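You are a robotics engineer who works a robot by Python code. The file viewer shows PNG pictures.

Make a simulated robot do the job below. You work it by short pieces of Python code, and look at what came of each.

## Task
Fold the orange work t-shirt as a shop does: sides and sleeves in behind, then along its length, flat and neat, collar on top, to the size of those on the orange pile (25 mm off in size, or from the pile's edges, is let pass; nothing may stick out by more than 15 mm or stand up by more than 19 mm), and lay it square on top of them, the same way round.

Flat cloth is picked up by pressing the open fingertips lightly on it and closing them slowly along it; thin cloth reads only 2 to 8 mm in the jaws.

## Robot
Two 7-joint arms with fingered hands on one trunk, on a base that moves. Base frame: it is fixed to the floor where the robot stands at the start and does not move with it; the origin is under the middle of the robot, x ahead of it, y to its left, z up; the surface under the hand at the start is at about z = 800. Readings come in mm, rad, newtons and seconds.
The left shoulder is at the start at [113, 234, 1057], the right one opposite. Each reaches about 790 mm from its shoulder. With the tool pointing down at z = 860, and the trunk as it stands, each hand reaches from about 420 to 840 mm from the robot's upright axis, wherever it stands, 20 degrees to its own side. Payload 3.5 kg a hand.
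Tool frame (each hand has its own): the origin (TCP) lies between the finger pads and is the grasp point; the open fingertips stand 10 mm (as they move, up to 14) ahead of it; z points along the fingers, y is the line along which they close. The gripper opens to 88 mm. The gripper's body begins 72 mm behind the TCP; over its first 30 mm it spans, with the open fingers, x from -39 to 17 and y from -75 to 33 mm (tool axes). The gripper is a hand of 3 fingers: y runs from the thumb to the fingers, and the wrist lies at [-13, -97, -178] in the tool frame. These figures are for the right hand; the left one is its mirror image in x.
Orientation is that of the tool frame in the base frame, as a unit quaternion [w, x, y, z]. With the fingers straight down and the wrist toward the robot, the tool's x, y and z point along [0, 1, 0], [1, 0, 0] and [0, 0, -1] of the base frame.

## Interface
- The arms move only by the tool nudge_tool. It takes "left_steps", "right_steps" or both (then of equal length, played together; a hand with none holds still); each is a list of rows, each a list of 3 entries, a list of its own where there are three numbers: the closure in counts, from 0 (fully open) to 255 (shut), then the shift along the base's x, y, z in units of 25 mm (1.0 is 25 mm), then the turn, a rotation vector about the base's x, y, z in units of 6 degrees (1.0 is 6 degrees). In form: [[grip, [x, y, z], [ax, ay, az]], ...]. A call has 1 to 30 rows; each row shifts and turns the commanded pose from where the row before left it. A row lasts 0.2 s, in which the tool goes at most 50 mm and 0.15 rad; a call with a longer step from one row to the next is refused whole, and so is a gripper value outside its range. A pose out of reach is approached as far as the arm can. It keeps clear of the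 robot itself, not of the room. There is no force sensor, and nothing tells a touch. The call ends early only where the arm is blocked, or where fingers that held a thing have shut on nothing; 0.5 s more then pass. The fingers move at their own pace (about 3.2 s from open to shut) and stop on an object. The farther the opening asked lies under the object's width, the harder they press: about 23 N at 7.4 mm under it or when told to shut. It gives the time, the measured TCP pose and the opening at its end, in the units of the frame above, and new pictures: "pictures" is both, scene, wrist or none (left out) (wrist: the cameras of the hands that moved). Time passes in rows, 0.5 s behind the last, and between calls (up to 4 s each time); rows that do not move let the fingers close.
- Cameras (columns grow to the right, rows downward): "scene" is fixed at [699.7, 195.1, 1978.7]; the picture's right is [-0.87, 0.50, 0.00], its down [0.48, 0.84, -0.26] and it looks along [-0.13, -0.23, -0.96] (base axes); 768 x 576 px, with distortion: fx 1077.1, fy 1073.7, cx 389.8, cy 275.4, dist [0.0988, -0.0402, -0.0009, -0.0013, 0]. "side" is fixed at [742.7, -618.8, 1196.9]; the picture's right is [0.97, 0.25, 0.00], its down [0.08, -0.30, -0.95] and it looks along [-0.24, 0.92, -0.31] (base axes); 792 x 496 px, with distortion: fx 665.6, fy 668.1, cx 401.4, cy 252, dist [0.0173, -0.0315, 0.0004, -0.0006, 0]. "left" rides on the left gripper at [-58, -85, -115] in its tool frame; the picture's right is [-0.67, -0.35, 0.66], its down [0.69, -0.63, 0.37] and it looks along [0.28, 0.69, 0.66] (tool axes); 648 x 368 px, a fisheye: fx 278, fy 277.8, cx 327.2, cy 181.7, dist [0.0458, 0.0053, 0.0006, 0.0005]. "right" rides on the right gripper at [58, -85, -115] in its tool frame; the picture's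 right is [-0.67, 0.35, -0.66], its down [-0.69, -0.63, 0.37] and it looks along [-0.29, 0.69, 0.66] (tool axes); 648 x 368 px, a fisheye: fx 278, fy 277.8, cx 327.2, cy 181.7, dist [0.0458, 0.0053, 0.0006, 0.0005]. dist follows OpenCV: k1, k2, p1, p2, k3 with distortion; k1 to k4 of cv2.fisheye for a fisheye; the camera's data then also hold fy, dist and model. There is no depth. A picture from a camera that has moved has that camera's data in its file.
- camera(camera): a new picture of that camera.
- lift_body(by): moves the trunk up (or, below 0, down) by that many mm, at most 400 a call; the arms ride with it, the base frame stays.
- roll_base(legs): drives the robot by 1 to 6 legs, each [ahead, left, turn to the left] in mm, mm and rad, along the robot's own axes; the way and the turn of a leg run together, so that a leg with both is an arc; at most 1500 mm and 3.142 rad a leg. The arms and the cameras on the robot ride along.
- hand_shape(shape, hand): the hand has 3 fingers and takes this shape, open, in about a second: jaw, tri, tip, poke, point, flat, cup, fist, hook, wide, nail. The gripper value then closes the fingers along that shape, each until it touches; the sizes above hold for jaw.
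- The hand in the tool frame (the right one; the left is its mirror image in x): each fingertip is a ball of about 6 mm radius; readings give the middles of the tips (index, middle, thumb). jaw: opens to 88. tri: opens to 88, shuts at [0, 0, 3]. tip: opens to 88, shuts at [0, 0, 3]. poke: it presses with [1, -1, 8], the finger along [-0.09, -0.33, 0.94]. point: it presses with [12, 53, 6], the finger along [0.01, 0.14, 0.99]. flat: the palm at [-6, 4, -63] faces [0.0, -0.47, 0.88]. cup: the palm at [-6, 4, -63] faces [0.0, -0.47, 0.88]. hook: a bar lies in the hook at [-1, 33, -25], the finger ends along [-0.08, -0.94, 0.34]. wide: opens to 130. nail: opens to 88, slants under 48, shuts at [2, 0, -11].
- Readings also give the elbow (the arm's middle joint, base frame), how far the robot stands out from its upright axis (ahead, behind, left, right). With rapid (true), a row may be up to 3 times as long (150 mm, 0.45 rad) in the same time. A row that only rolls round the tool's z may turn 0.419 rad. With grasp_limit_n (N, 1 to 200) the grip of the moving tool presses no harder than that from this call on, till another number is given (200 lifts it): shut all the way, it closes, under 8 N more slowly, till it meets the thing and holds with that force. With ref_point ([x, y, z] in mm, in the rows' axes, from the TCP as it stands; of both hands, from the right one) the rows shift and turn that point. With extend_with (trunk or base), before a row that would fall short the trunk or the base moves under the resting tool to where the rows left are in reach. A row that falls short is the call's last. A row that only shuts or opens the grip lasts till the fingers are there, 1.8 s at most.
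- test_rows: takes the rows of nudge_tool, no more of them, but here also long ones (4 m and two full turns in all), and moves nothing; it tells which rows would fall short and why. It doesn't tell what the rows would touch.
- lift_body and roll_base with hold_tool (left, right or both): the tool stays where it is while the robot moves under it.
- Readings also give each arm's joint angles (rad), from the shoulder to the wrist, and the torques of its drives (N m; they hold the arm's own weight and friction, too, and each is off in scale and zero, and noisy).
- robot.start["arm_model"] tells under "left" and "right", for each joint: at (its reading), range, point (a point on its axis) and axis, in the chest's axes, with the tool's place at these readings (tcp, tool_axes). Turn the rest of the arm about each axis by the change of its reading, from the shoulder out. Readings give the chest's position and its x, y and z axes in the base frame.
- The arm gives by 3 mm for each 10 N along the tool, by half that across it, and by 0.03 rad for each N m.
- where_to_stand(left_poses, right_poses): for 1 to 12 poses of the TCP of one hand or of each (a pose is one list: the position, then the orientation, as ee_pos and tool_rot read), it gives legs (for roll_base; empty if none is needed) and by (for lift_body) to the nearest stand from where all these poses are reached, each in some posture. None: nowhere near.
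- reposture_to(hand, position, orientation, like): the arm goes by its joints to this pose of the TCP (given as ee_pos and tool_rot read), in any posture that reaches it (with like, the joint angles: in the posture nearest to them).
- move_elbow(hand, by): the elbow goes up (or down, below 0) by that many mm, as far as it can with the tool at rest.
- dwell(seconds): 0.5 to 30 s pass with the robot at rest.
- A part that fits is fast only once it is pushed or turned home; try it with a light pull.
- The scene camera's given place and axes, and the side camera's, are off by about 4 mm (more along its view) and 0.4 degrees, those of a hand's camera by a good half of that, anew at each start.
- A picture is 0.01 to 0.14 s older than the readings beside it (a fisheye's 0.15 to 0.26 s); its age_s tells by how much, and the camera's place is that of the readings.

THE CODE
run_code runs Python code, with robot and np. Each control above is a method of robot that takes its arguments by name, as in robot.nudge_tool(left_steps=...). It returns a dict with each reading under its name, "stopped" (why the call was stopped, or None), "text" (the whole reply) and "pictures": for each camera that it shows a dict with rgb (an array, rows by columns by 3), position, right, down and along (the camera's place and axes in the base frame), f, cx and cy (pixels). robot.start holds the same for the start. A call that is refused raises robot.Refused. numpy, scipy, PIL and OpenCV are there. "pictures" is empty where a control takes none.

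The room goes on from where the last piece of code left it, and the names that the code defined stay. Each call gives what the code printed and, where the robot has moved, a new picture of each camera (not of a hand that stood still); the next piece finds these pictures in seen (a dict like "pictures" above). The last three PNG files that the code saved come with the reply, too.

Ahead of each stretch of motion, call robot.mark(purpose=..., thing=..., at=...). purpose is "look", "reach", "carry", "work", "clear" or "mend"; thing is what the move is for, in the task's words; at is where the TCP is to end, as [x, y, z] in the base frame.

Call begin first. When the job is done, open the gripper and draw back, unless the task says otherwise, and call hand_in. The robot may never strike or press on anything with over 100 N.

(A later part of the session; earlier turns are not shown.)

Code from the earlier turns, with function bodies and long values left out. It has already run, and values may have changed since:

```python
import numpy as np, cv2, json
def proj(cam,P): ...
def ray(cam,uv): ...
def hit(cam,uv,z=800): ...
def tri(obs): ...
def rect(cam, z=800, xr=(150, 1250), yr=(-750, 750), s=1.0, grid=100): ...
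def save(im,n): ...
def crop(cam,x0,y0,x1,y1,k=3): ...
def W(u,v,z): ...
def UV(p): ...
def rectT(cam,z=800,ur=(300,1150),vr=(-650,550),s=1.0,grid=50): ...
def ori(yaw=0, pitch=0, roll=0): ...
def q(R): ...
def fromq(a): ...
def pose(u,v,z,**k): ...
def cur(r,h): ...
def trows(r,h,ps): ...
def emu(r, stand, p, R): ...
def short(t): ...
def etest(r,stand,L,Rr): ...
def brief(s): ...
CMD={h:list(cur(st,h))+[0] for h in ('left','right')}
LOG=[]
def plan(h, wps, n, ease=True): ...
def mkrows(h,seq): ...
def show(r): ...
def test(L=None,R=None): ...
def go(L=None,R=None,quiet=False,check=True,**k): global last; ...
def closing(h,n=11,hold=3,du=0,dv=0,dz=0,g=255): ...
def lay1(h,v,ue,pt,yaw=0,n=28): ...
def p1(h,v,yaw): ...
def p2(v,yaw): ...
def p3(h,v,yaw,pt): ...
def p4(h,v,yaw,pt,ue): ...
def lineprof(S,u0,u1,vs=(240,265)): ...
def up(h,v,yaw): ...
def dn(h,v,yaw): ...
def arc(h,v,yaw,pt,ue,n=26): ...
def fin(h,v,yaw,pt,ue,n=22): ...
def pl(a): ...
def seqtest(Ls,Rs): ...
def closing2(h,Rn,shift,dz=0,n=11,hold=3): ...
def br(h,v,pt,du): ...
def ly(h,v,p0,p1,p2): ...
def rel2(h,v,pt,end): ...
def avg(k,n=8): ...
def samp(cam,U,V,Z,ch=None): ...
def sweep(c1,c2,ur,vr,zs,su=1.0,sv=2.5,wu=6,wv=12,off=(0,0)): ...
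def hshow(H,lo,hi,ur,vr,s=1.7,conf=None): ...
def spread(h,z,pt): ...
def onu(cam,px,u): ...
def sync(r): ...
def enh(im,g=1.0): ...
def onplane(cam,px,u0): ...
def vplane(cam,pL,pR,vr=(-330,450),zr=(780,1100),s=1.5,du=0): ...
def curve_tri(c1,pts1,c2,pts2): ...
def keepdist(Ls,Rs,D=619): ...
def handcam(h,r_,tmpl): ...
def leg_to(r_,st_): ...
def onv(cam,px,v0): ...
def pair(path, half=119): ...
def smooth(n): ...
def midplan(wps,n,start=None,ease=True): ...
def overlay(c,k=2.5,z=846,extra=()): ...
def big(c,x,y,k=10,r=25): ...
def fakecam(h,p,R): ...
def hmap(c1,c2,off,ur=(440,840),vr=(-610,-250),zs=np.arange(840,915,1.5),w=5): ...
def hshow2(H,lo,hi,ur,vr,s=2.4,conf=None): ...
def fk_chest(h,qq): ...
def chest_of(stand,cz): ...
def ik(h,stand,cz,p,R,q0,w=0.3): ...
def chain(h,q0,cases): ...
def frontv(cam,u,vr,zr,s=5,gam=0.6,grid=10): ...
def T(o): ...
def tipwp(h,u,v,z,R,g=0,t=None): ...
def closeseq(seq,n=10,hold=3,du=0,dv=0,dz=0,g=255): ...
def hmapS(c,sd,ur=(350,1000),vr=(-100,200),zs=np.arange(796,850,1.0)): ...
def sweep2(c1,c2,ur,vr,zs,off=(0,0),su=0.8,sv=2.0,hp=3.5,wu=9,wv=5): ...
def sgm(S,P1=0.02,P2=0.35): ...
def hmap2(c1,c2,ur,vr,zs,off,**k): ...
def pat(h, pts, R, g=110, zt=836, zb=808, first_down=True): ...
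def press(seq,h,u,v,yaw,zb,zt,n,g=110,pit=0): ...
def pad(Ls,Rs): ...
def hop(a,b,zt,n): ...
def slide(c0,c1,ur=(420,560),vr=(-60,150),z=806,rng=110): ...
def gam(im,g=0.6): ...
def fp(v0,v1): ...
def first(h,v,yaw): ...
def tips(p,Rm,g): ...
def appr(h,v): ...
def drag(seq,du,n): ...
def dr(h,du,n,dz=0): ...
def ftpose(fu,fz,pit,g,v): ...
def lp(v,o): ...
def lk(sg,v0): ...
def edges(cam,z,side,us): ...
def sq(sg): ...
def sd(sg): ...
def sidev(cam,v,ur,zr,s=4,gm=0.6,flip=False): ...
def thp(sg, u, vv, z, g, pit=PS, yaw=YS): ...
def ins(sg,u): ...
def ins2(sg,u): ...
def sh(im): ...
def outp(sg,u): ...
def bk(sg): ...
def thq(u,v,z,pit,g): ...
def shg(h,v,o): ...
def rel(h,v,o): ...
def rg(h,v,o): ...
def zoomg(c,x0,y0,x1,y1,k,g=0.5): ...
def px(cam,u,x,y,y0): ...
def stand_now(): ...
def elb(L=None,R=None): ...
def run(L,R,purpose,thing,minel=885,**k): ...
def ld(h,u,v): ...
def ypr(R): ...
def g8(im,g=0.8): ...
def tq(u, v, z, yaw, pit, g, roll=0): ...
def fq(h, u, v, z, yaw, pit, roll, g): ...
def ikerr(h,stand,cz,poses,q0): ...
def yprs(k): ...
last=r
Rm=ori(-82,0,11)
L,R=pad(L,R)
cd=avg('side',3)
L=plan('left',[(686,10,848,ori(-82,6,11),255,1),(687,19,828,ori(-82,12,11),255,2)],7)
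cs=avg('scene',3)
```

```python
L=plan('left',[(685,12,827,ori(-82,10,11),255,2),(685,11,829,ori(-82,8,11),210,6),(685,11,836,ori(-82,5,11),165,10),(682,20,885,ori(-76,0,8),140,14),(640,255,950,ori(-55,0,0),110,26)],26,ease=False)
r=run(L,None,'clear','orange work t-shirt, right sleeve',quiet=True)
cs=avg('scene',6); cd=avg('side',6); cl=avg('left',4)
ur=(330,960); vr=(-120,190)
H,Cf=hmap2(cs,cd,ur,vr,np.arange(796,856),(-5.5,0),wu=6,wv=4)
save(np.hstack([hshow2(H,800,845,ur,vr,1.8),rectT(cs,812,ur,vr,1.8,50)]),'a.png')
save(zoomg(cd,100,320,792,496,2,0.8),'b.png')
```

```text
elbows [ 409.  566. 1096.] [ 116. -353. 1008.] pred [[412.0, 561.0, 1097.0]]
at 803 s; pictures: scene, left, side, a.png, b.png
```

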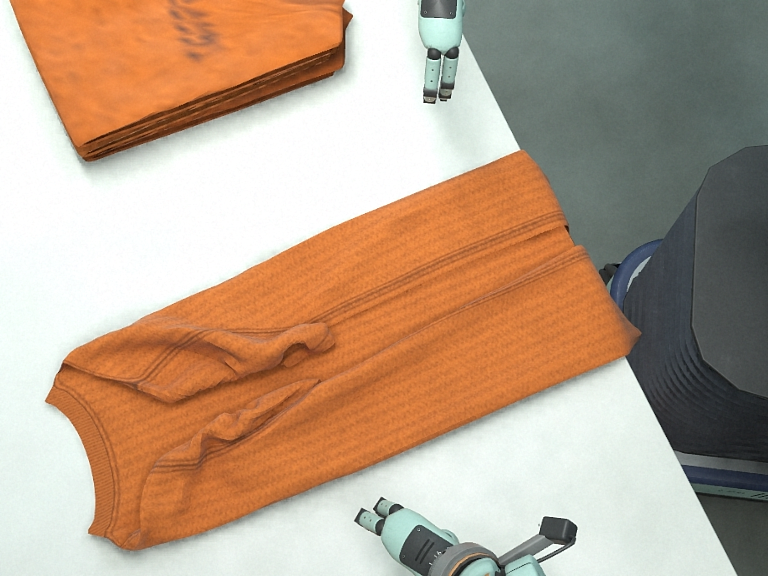

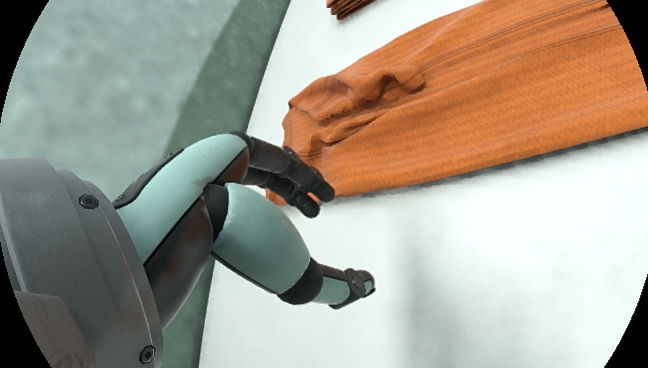

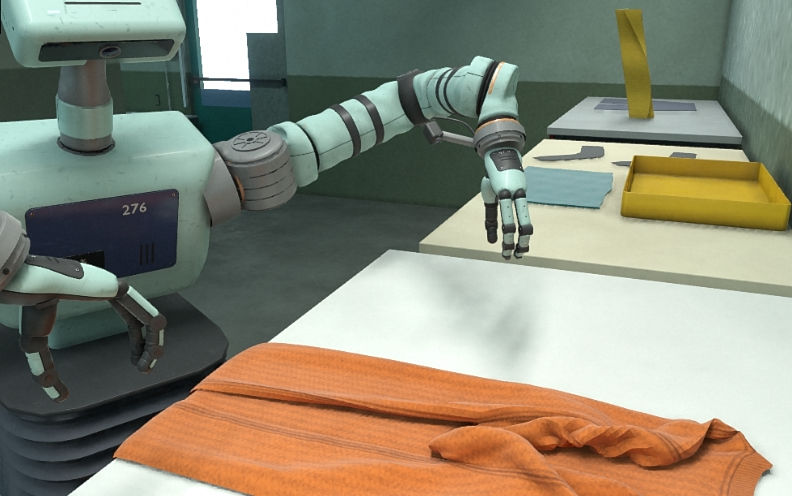

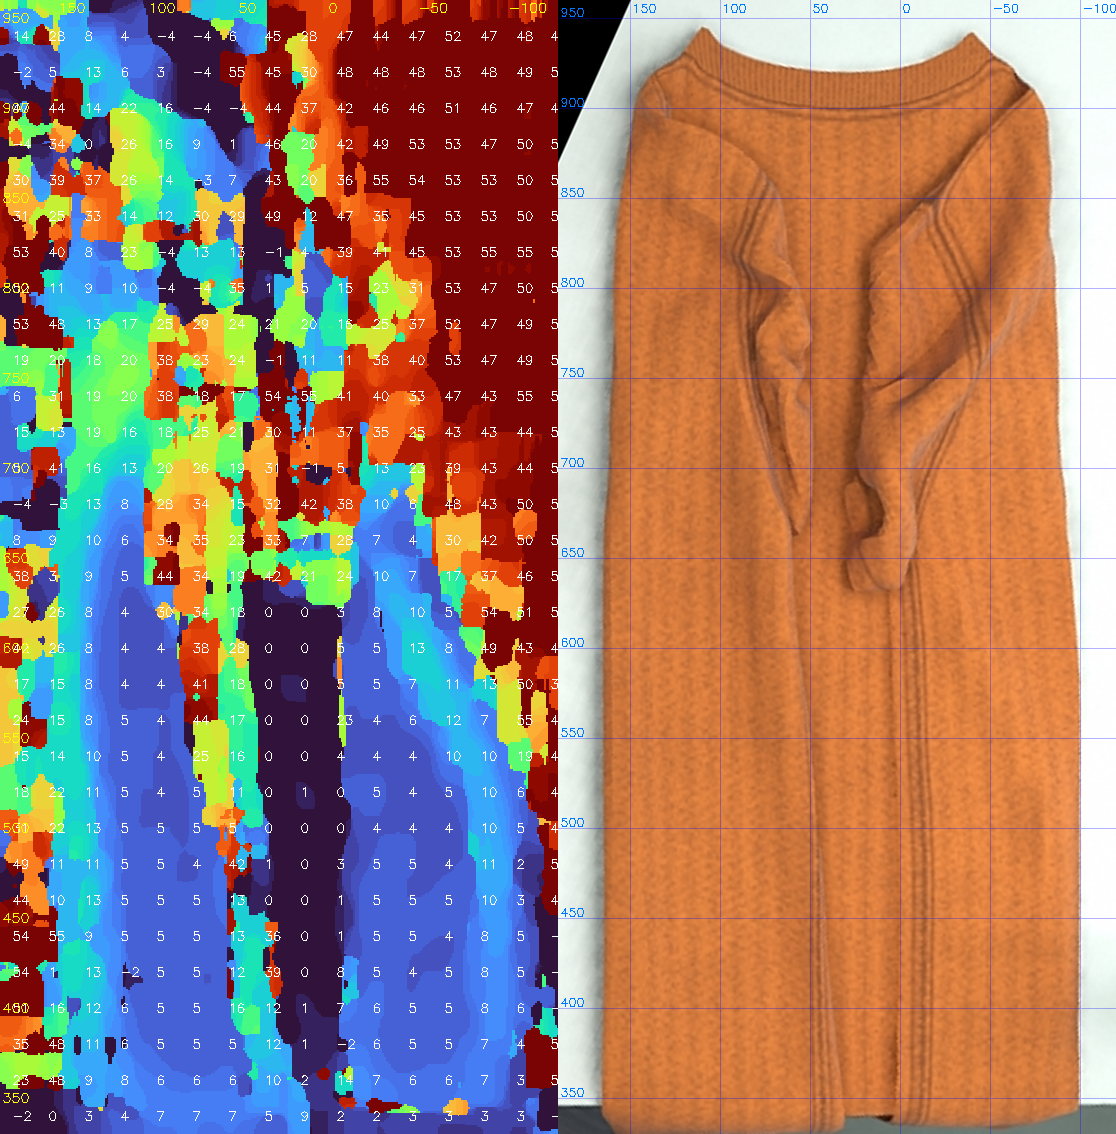

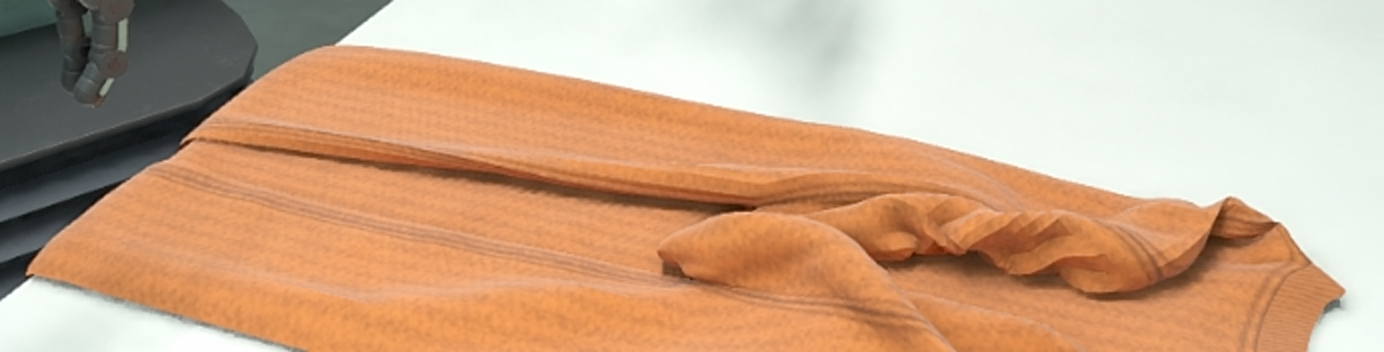

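```python
L=press([],'left',688,155,0,809,900,12); R=press([],'right',430,158,0,809,900,12)
L,R=pad(L,R); print(len(L),brief(test(L,R)),elb(L,R))
L2=press(L,'left',815,150,0,809,850,7); R2=press(R,'right',470,48,0,809,850,7)
print(len(L2),brief(test(L2,R2)),elb(L2,R2))
print([UV(a[0]).round(0).tolist() for a in R2])
```

```text
14 every row is in reach |  {'left': ([521.0, 442.0, 1038.0], [521.0, 442.0, 1038.0], [1.68, 1.39, -1.37, 1.91, 1.46, -1.59, 2.04]), 'right': ([128.0, -353.0, 992.0], [304.0, -135.0, 1044.0], [2.09, 0.23, -1.45, 1.89, 1.5, -1.68, 2.21])}
23 every row is in reach |  {'left': ([539.0, 386.0, 1014.0], [539.0, 386.0, 1014.0], [1.67, 1.17, -1.32, 1.28, 1.46, -1.36, 1.54]), 'right': ([128.0, -353.0, 992.0], [269.0, -230.0, 1020.0], [1.92, 0.53, -1.4, 1.94, 1.41, -1.56, 1.88])}
[[420.0, -175.0, 935.0], [420.0, -171.0, 924.0], [421.0, -149.0, 914.0], [422.0, -111.0, 903.0], [423.0, -62.0, 900.0], [425.0, -8.0, 900.0], [427.0, 45.0, 900.0], [428.0, 94.0, 900.0], [429.0, 132.0, 892.0], [430.0, 154.0, 868.0], [430.0, 158.0, 844.0], [430.0, 158.0, 820.0], [430.0, 158.0, 809.0], [430.0, 158.0, 809.0], [430.0, 158.0, 835.0], [435.0, 145.0, 850.0], [444.0, 118.0, 850.0], [456.0, 88.0, 850.0], [465.0, 61.0, 850.0], [470.0, 48.0, 840.0], [470.0, 48.0, 820.0], [470.0, 48.0, 809.0], [470.0, 48.0, 809.0]]
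at 803 s; pictures: scene, side
```

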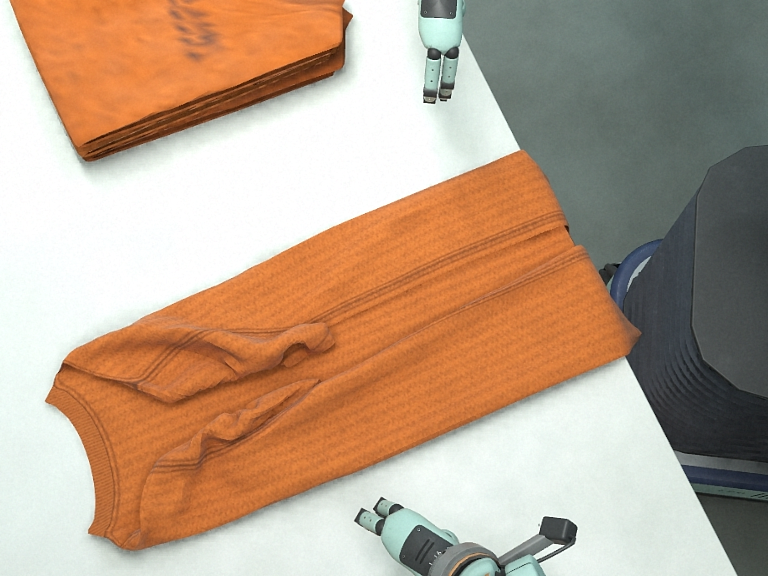

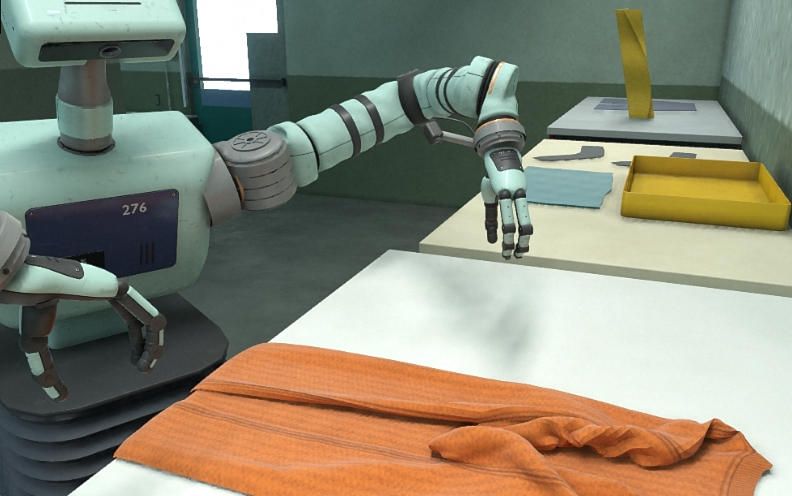

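```python
L=press([],'left',688,155,0,809,900,15); R=press([],'right',430,158,0,809,900,15)
L=press(L,'left',815,150,0,809,850,7); R=press(R,'right',560,158,0,809,850,7)
r=run(L,R,'work','orange work t-shirt, press the left side crease')
```

```text
left uvz [813.2 150.3 811.9] err [-1.8  0.3  2.9] rot [-0.2 -0.1  0.2] w 39.8 tips [[-4.8, 24.1, 2.8], [10.2, 25.6, 3.1], [0.1, -24.8, 2.9]] 
   q [1.676, 1.168, -1.314, 1.276, 1.459, -1.367, 1.541] tq [14.92, 2.48, 2.42, -0.43, 0.0, 0.01, -0.03]
right uvz [559.1 158.6 812.1] err [-0.9  0.6  3.1] rot [-0.4 -0.6  0. ] w 49.7 tips [[5.4, 31.4, 4.2], [-9.4, 30.7, 2.9], [0.2, -31.1, 2.0]] 
   q [2.059, 0.094, -1.421, 1.311, 1.445, -1.419, 1.684] tq [10.3, 2.51, 2.67, -1.07, 0.53, 0.0, -0.05]
t 808.4 stopped None chest [86.9, 154.0, 1001.3] base [25.4, 196.3, -0.634]
elbows [ 535.  388. 1017.] [ 307.  -95. 1026.] pred [[539.0, 386.0, 1013.0], [312.0, -98.0, 1013.0]]
at 808 s; pictures: scene, right, left, side
```

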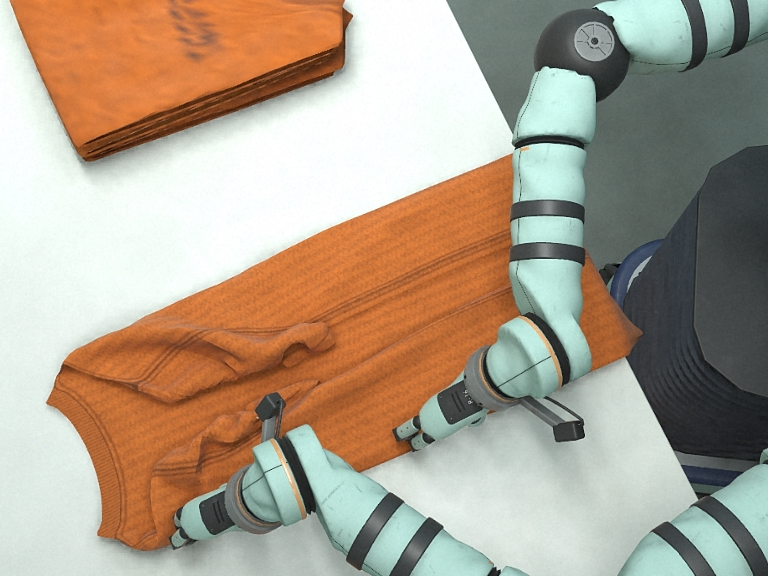

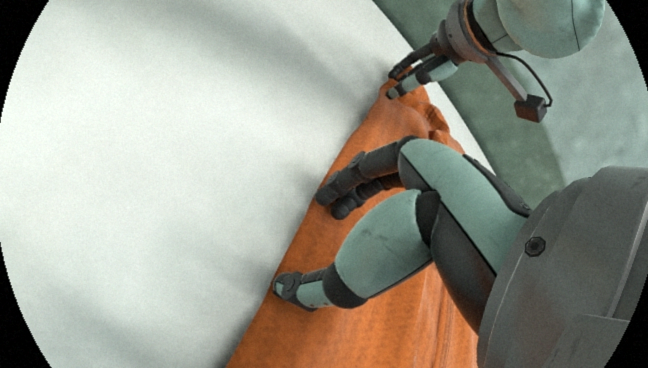

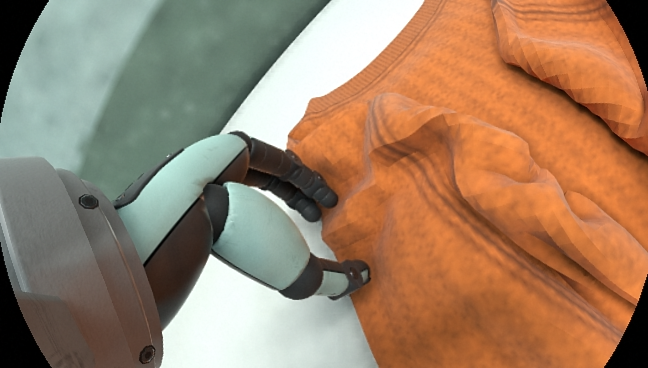

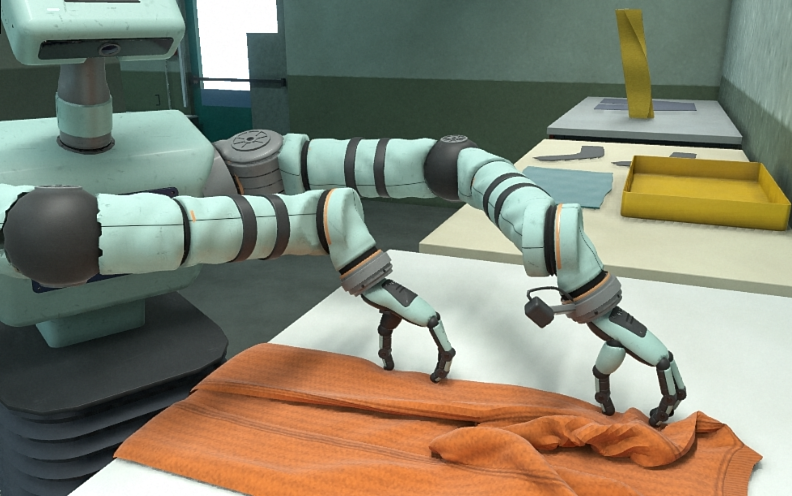

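```python
L=press([],'left',852,120,0,810,860,7); R=press([],'right',585,60,0,809,855,7)
L=press(L,'left',790,68,0,812,868,7); R=press(R,'right',462,50,0,809,850,7)
L=press(L,'left',705,70,-12,812,868,7); R=press(R,'right',540,-94,0,809,850,7)
print(len(L),brief(test(L,R)))
r=run(L,R,'work','orange work t-shirt, press the flaps and the left sleeve flat')
```

```text
27 every row is in reach | 
left uvz [704.4  70.5 814.4] err [-0.6  0.5  2.4] rot [ 0.  -0.3  0.1] w 49.2 tips [[-4.6, 30.7, 2.5], [10.2, 31.5, 3.1], [0.7, -32.4, 2.0]] 
   q [1.742, 1.157, -1.356, 1.67, 1.447, -1.494, 1.782] tq [15.64, 1.25, 2.91, 0.25, 0.62, 0.13, 0.06]
right uvz [538.8 -93.  812.5] err [-1.2  1.   3.5] rot [-0.2 -0.3  0. ] w 50.6 tips [[5.1, 31.2, 3.9], [-9.4, 30.7, 2.9], [-0.2, -31.3, 3.3]] 
   q [1.812, 0.768, -1.323, 1.691, 1.426, -1.272, 1.293] tq [10.8, 2.75, 2.74, -0.74, 0.23, -0.17, -0.07]
t 814.7 stopped None chest [87.7, 153.0, 999.7] base [25.4, 196.3, -0.634]
elbows [ 535.  380. 1027.] [ 217. -287. 1009.] pred [[539.0, 378.0, 1023.0], [222.0, -289.0, 1010.0]]
at 815 s; pictures: scene, right, left, side
```

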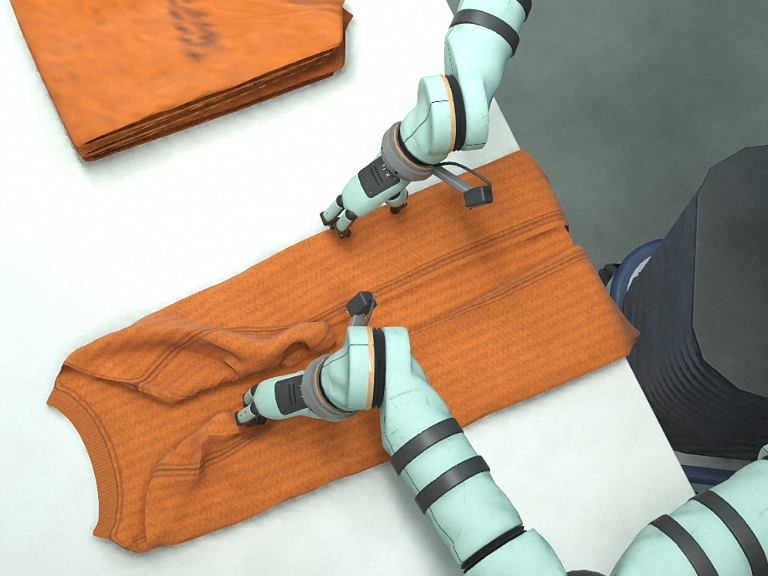

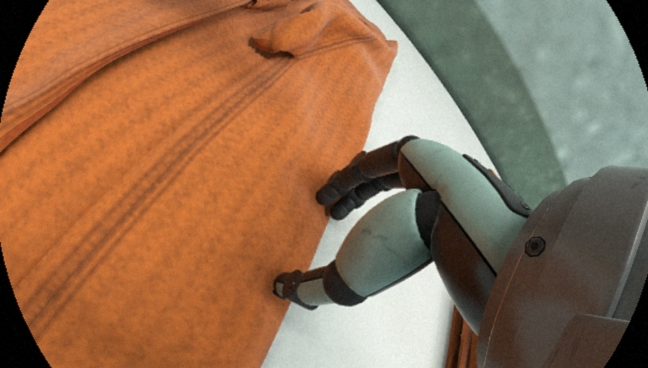

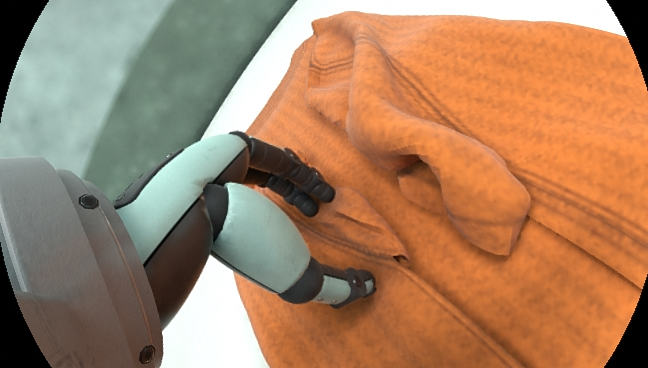

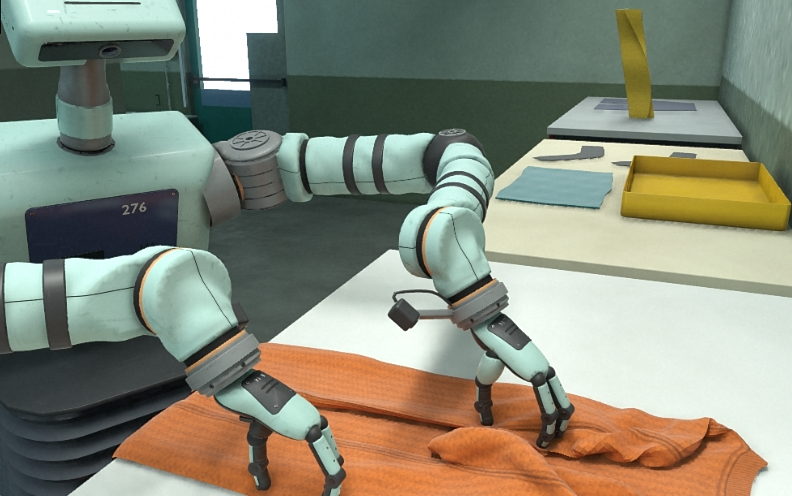

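```python
L=press([],'left',680,10,-8,812,872,7)
L=press(L,'left',745,2,-15,812,872,6)
a=L[-1]; L=L+[(a[0]+W(0,0,22),a[1],110),(a[0]+W(0,4,48),a[1],110)]
R=plan('right',[(535,-100,860,ori(-4,0),110),(455,-225,915,ori(-30,0),110)],12)
L,R=pad(L,R)
r=run(L,R,'work','orange work t-shirt, press the right sleeve flat',quiet=True)
L=plan('left',[(725,60,905,ori(-28,0),110)],5)
r=run(L,None,'clear','orange work t-shirt',quiet=True)
robot.mark(purpose='reach',thing='orange work t-shirt, shoulders',at=W(780,270,905).tolist())
leg=leg_to(last,(102,36,0)); print(leg)
r=robot.roll_base(legs=[leg]); last=r; LOG.append(r); sync(r); show(r); print(stand_now(),UV(np.array(r['left_elbow'])),UV(np.array(r['right_elbow'])))
cs=avg('scene',6); cd=avg('side',6); cl=avg('left',4); cr=avg('right',4)
save(rectT(cs,808,(280,1000),(-300,380),1.5,50),'a.png')
```

```text
elbows [ 537.  309. 1034.] [ 117. -339. 1091.] pred [[542.0, 307.0, 1033.0], [123.0, -342.0, 1089.0]]
elbows [ 532.  384. 1052.] [ 117. -339. 1091.] pred [[536.0, 380.0, 1051.0]]
[138.88202209948778, -132.47715730721646, 0.5205535986203685]
left uvz [798.1 279.5 905.3] err [0. 0. 0.] rot [0. 0. 0.] w 49.0 tips [[-4.6, 30.7, 2.5], [9.4, 30.7, 3.6], [0.7, -32.4, 2.0]] 
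   q [1.815, 1.187, -1.201, 1.531, 1.653, -1.459, 1.276] tq [18.8, 2.3, 4.05, -0.8, -0.25, 0.1, 0.07]
right uvz [ 707.4 -101.9  915.3] err [0. 0. 0.] rot [0. 0. 0.] w 51.3 tips [[5.1, 31.2, 3.9], [-9.4, 30.7, 2.9], [-0.1, -31.5, 3.3]] 
   q [2.009, 1.194, -1.356, 1.936, 1.71, -1.595, 1.744] tq [12.86, 2.88, 5.41, -2.56, -0.51, 0.0, -0.04]
t 822.8 stopped None chest [185.3, 17.9, 1000.7] base [110.5, 24.0, -0.107]
((np.float64(107.07281292183315), np.float64(36.354679657591795), np.float64(0.36935159210019197)), 1000.7) [ 469.70328831  462.14264135 1052.        ] [ 473.02051044 -370.8363476  1091.        ]
at 823 s; pictures: scene, right, left, side, a.png
```

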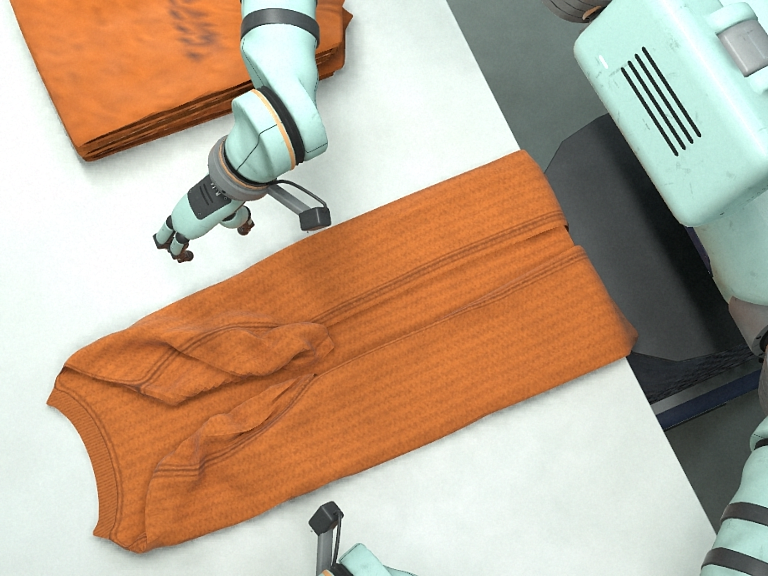

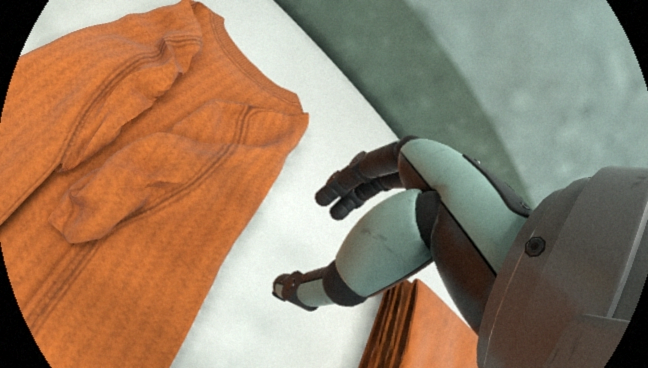

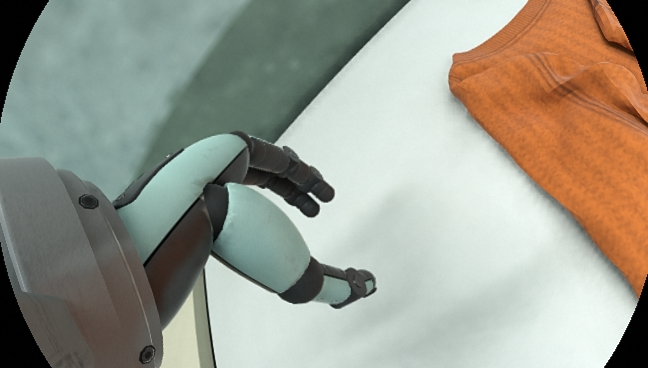

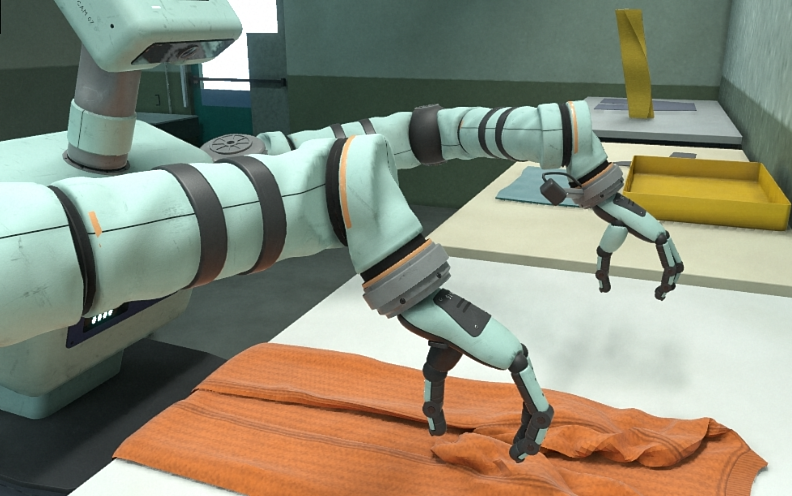

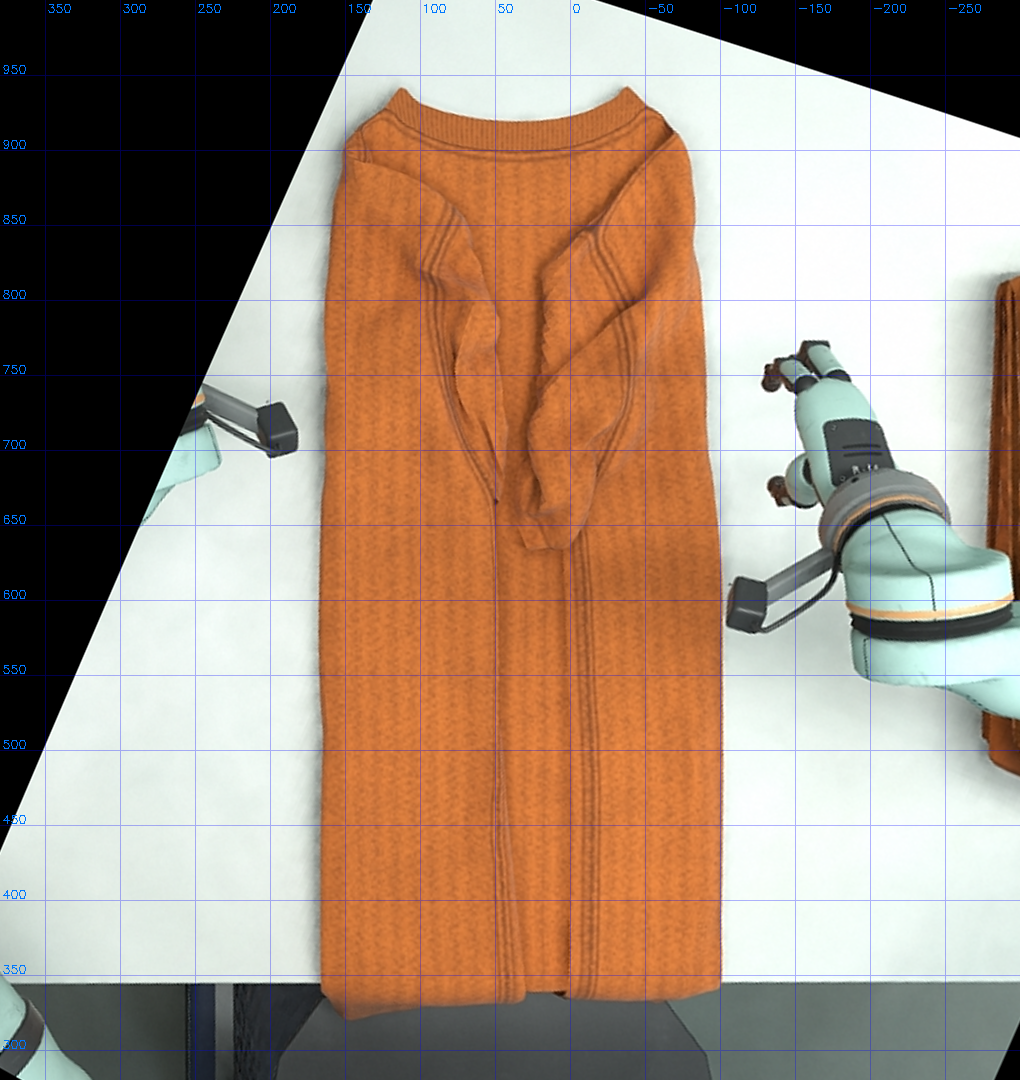

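```python
ur=(600,950); vr=(-110,180)
H,Cf=hmap2(cs,cr,ur,vr,np.arange(796,850),(-5,0),wu=6,wv=4)
save(np.hstack([hshow2(H,803,838,ur,vr,2.6,conf=Cf<0.25),rectT(cs,815,ur,vr,2.6,20)]),'a.png')
save(zoomg(cr,0,0,330,300,3.6,0.8),'b.png'); save(zoomg(cd,400,370,792,496,3.4,0.8),'c.png')
```

```text
Traceback (most recent call last):
  File "code342", line 3, in <module>
    save(np.hstack([hshow2(H,803,838,ur,vr,2.6,conf=Cf<0.25),rectT(cs,815,ur,vr,2.6,20)]),'a.png')
         ~~~~~~~~~^^^^^^^^^^^^^^^^^^^^^^^^^^^^^^^^^^^^^^^^^^^^^^^^^^^^^^^^^^^^^^^^^^^^^^^
ValueError: all the input array dimensions except for the concatenation axis must match exactly, but along dimension 0, the array at index 0 has size 910 and the array at index 1 has size 911
at 823 s; pictures: none, as the robot has not moved
```

```python
def hs(*ims):
    h_=min(i.shape[0] for i in ims); return np.hstack([i[:h_] for i in ims])
save(hs(hshow2(H,803,838,ur,vr,2.6,conf=Cf<0.25),rectT(cs,815,ur,vr,2.6,20)),'a.png')
save(zoomg(cr,0,0,330,300,3.6,0.8),'b.png'); save(zoomg(cd,400,370,792,496,3.4,0.8),'c.png')
```

```text
at 823 s; pictures: a.png, b.png, c.png
```

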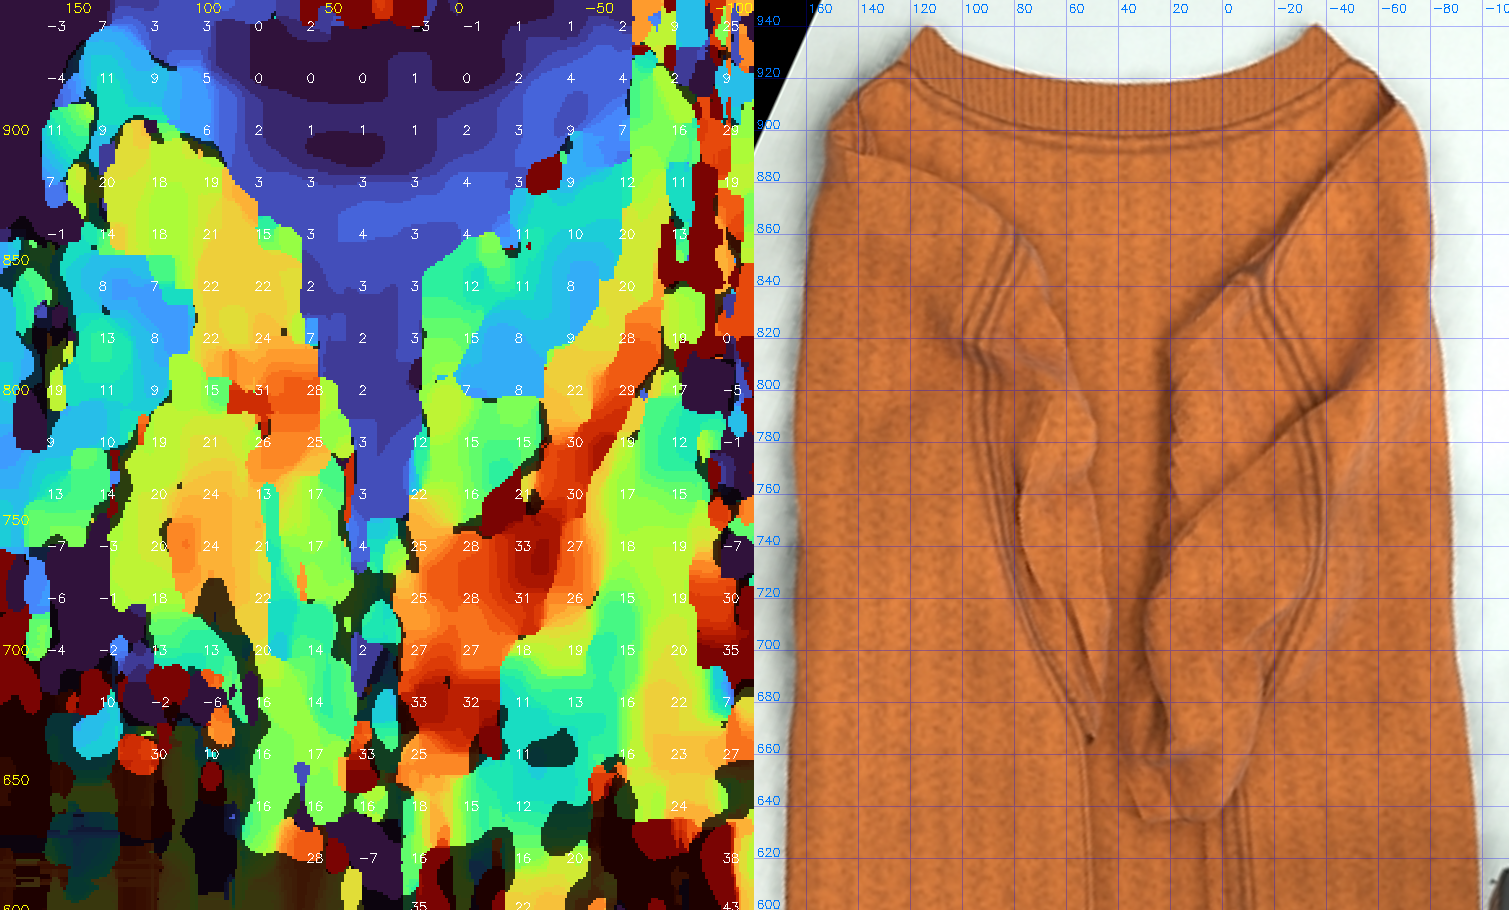

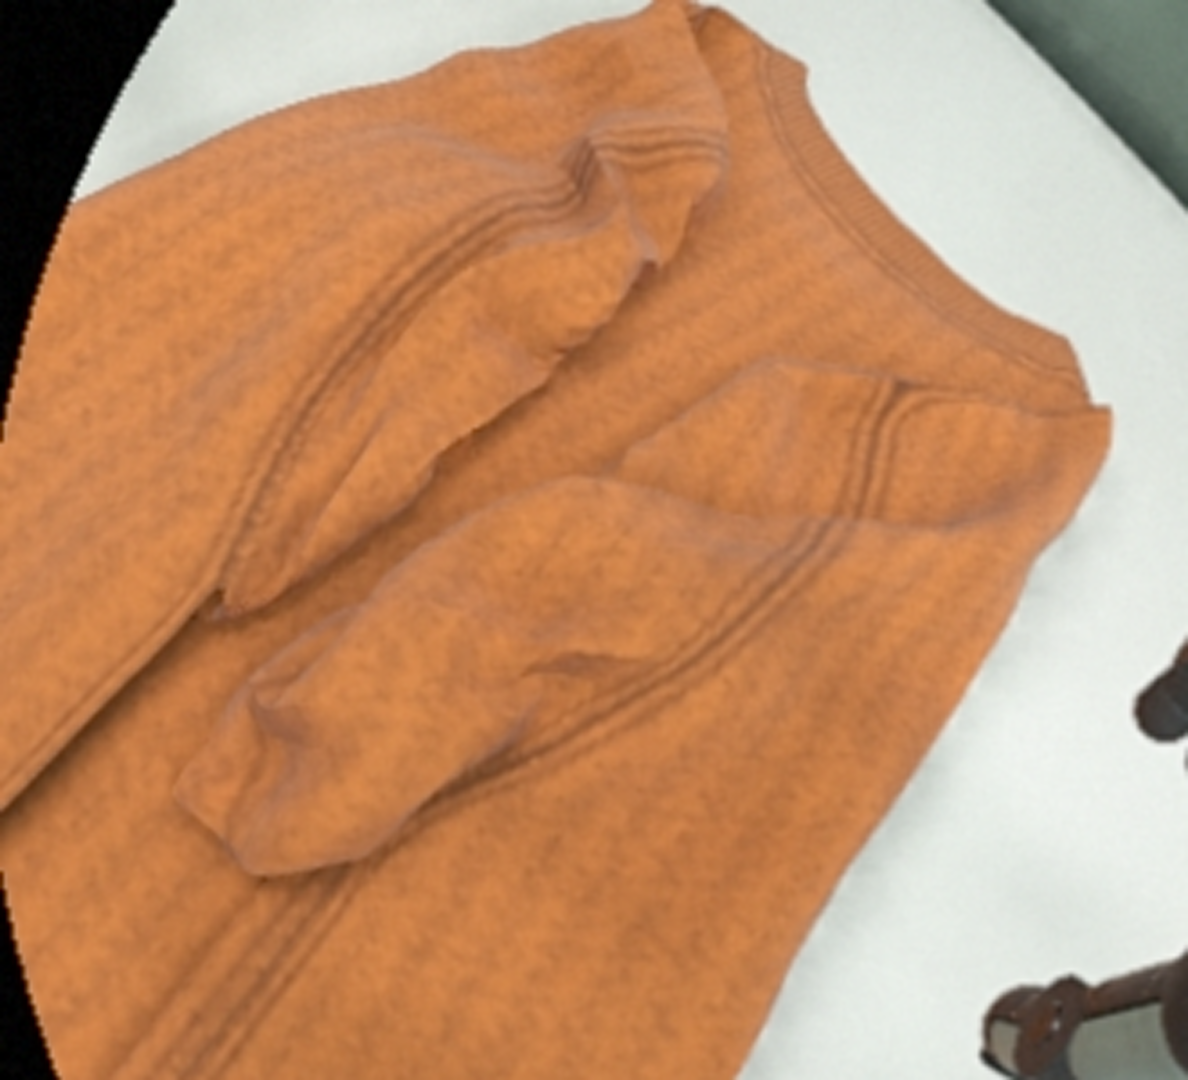

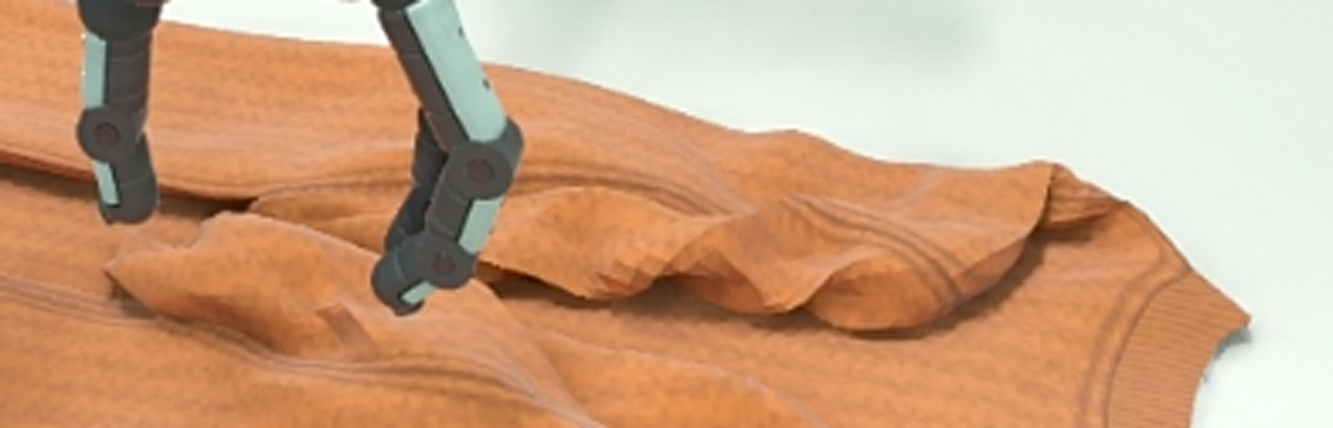

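```python
hold=lambda s,n=2: s+[s[-1]]*n
L=hold(press([],'left',772,78,0,811,880,9,g=140)); R=hold(press([],'right',672,-88,0,809,880,9))
L=hold(press(L,'left',700,156,0,809,865,7,g=150),1); R=hold(press(R,'right',790,-80,3,809,860,7),1)
print(len(L),brief(test(L,R)))
r=run(L,R,'work','orange work t-shirt, press the right side crease and the sleeves',quiet=True)
L=plan('left',[(705,165,860,ori(0,0),130),(800,215,885,ori(0,-2),120)],12)
R=hold(press([],'right',790,-42,-28,810,868,6,g=120)); R=hold(press(R,'right',702,2,-30,811,870,7,g=120))
L,R=pad(L,R); print(len(L),brief(test(L,R)))
r=run(L,R,'work','orange work t-shirt, press the right sleeve flat')
```

```text
23 every row is in reach | 
elbows [ 493.  435. 1023.] [ 515. -325. 1021.] pred [[500.0, 434.0, 1023.0], [522.0, -326.0, 1020.0]]
21 every row is in reach | 
Traceback (most recent call last):
  File "code344", line 9, in <module>
    r=run(L,R,'work','orange work t-shirt, press the right sleeve flat')
  File "code291", line 20, in run
    r=go(L,R,check=False,**k); print('elbows',UV(np.array(r['left_elbow'])).round(0),UV(np.array(r['right_elbow'])).round(0),'pred',[v_[1] for v_ in e.values()])
  File "code9", line 44, in go
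    r=robot.nudge_tool(**kw,**k)
Refused: row 3 steps farther than a row can; nothing moved
at 828 s; pictures: scene, right, left, side
```

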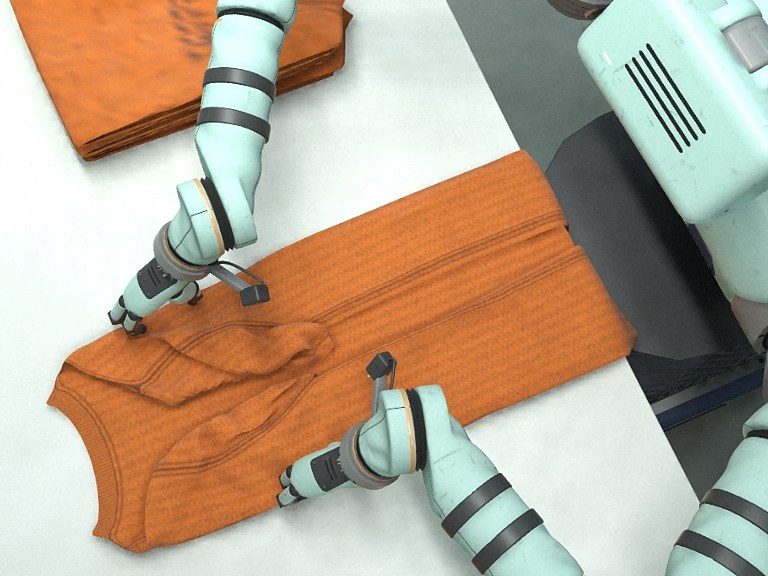

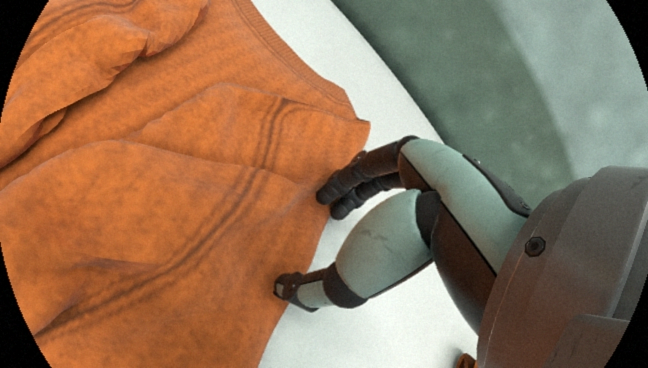

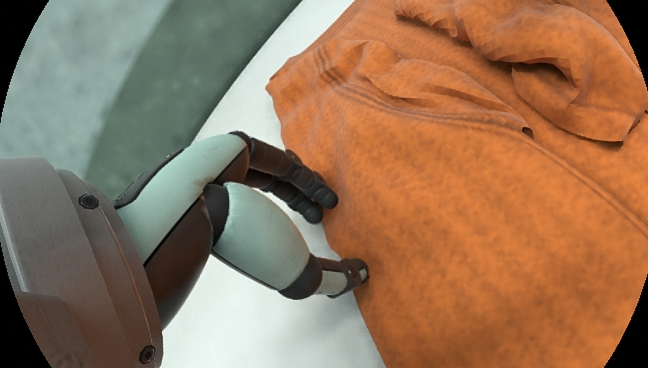

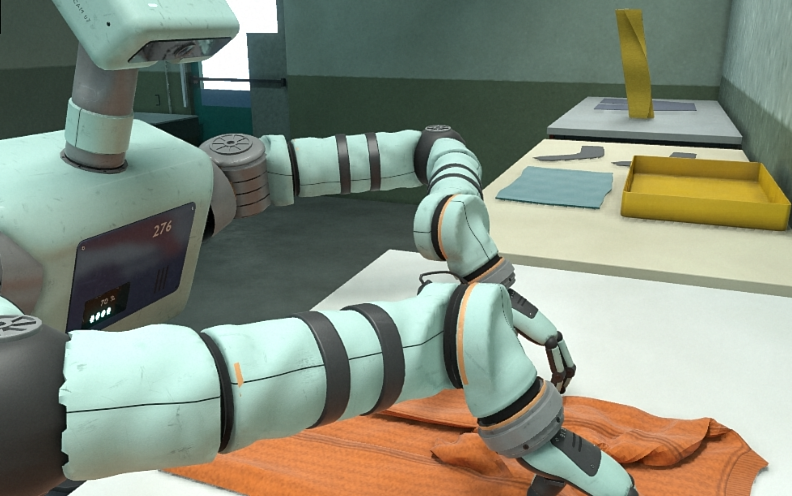

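```python
L=plan('left',[(701,158,850,ori(0,0),130),(790,225,890,ori(0,-2),120)],12)
R=hold(press([],'right',790,-42,-25,810,868,8,g=120)); R=hold(press(R,'right',702,2,-25,811,870,7,g=120))
L,R=pad(L,R); print(len(L),brief(test(L,R)))
r=run(L,R,'work','orange work t-shirt, press the right sleeve flat',quiet=True)
a=CMD['right']; R=[(a[0]+W(0,0,20),a[1],120)]; 
R=plan('right',[(703,0,858,ori(-22,0),120),(790,-135,890,ori(0,-2),120)],12)
r=run(None,R,'reach','orange work t-shirt, shoulders',quiet=True)
cs=avg('scene',6); cd=avg('side',6); cl=avg('left',4); cr=avg('right',4)
ur=(600,950); vr=(-110,180)
H,Cf=hmap2(cs,cr,ur,vr,np.arange(796,850),(-5,0),wu=6,wv=4)
save(hs(hshow2(H,803,838,ur,vr,2.6,conf=Cf<0.25),rectT(cs,815,ur,vr,2.6,20)),'a.png')
```

```text
23 every row is in reach | 
elbows [ 490.  436. 1045.] [ 535. -238. 1068.] pred [[495.0, 438.0, 1047.0], [543.0, -237.0, 1066.0]]
elbows [ 490.  437. 1045.] [ 494. -354. 1056.] pred [[502.0, -356.0, 1056.0]]
at 836 s; pictures: scene, right, left, side, a.png
```

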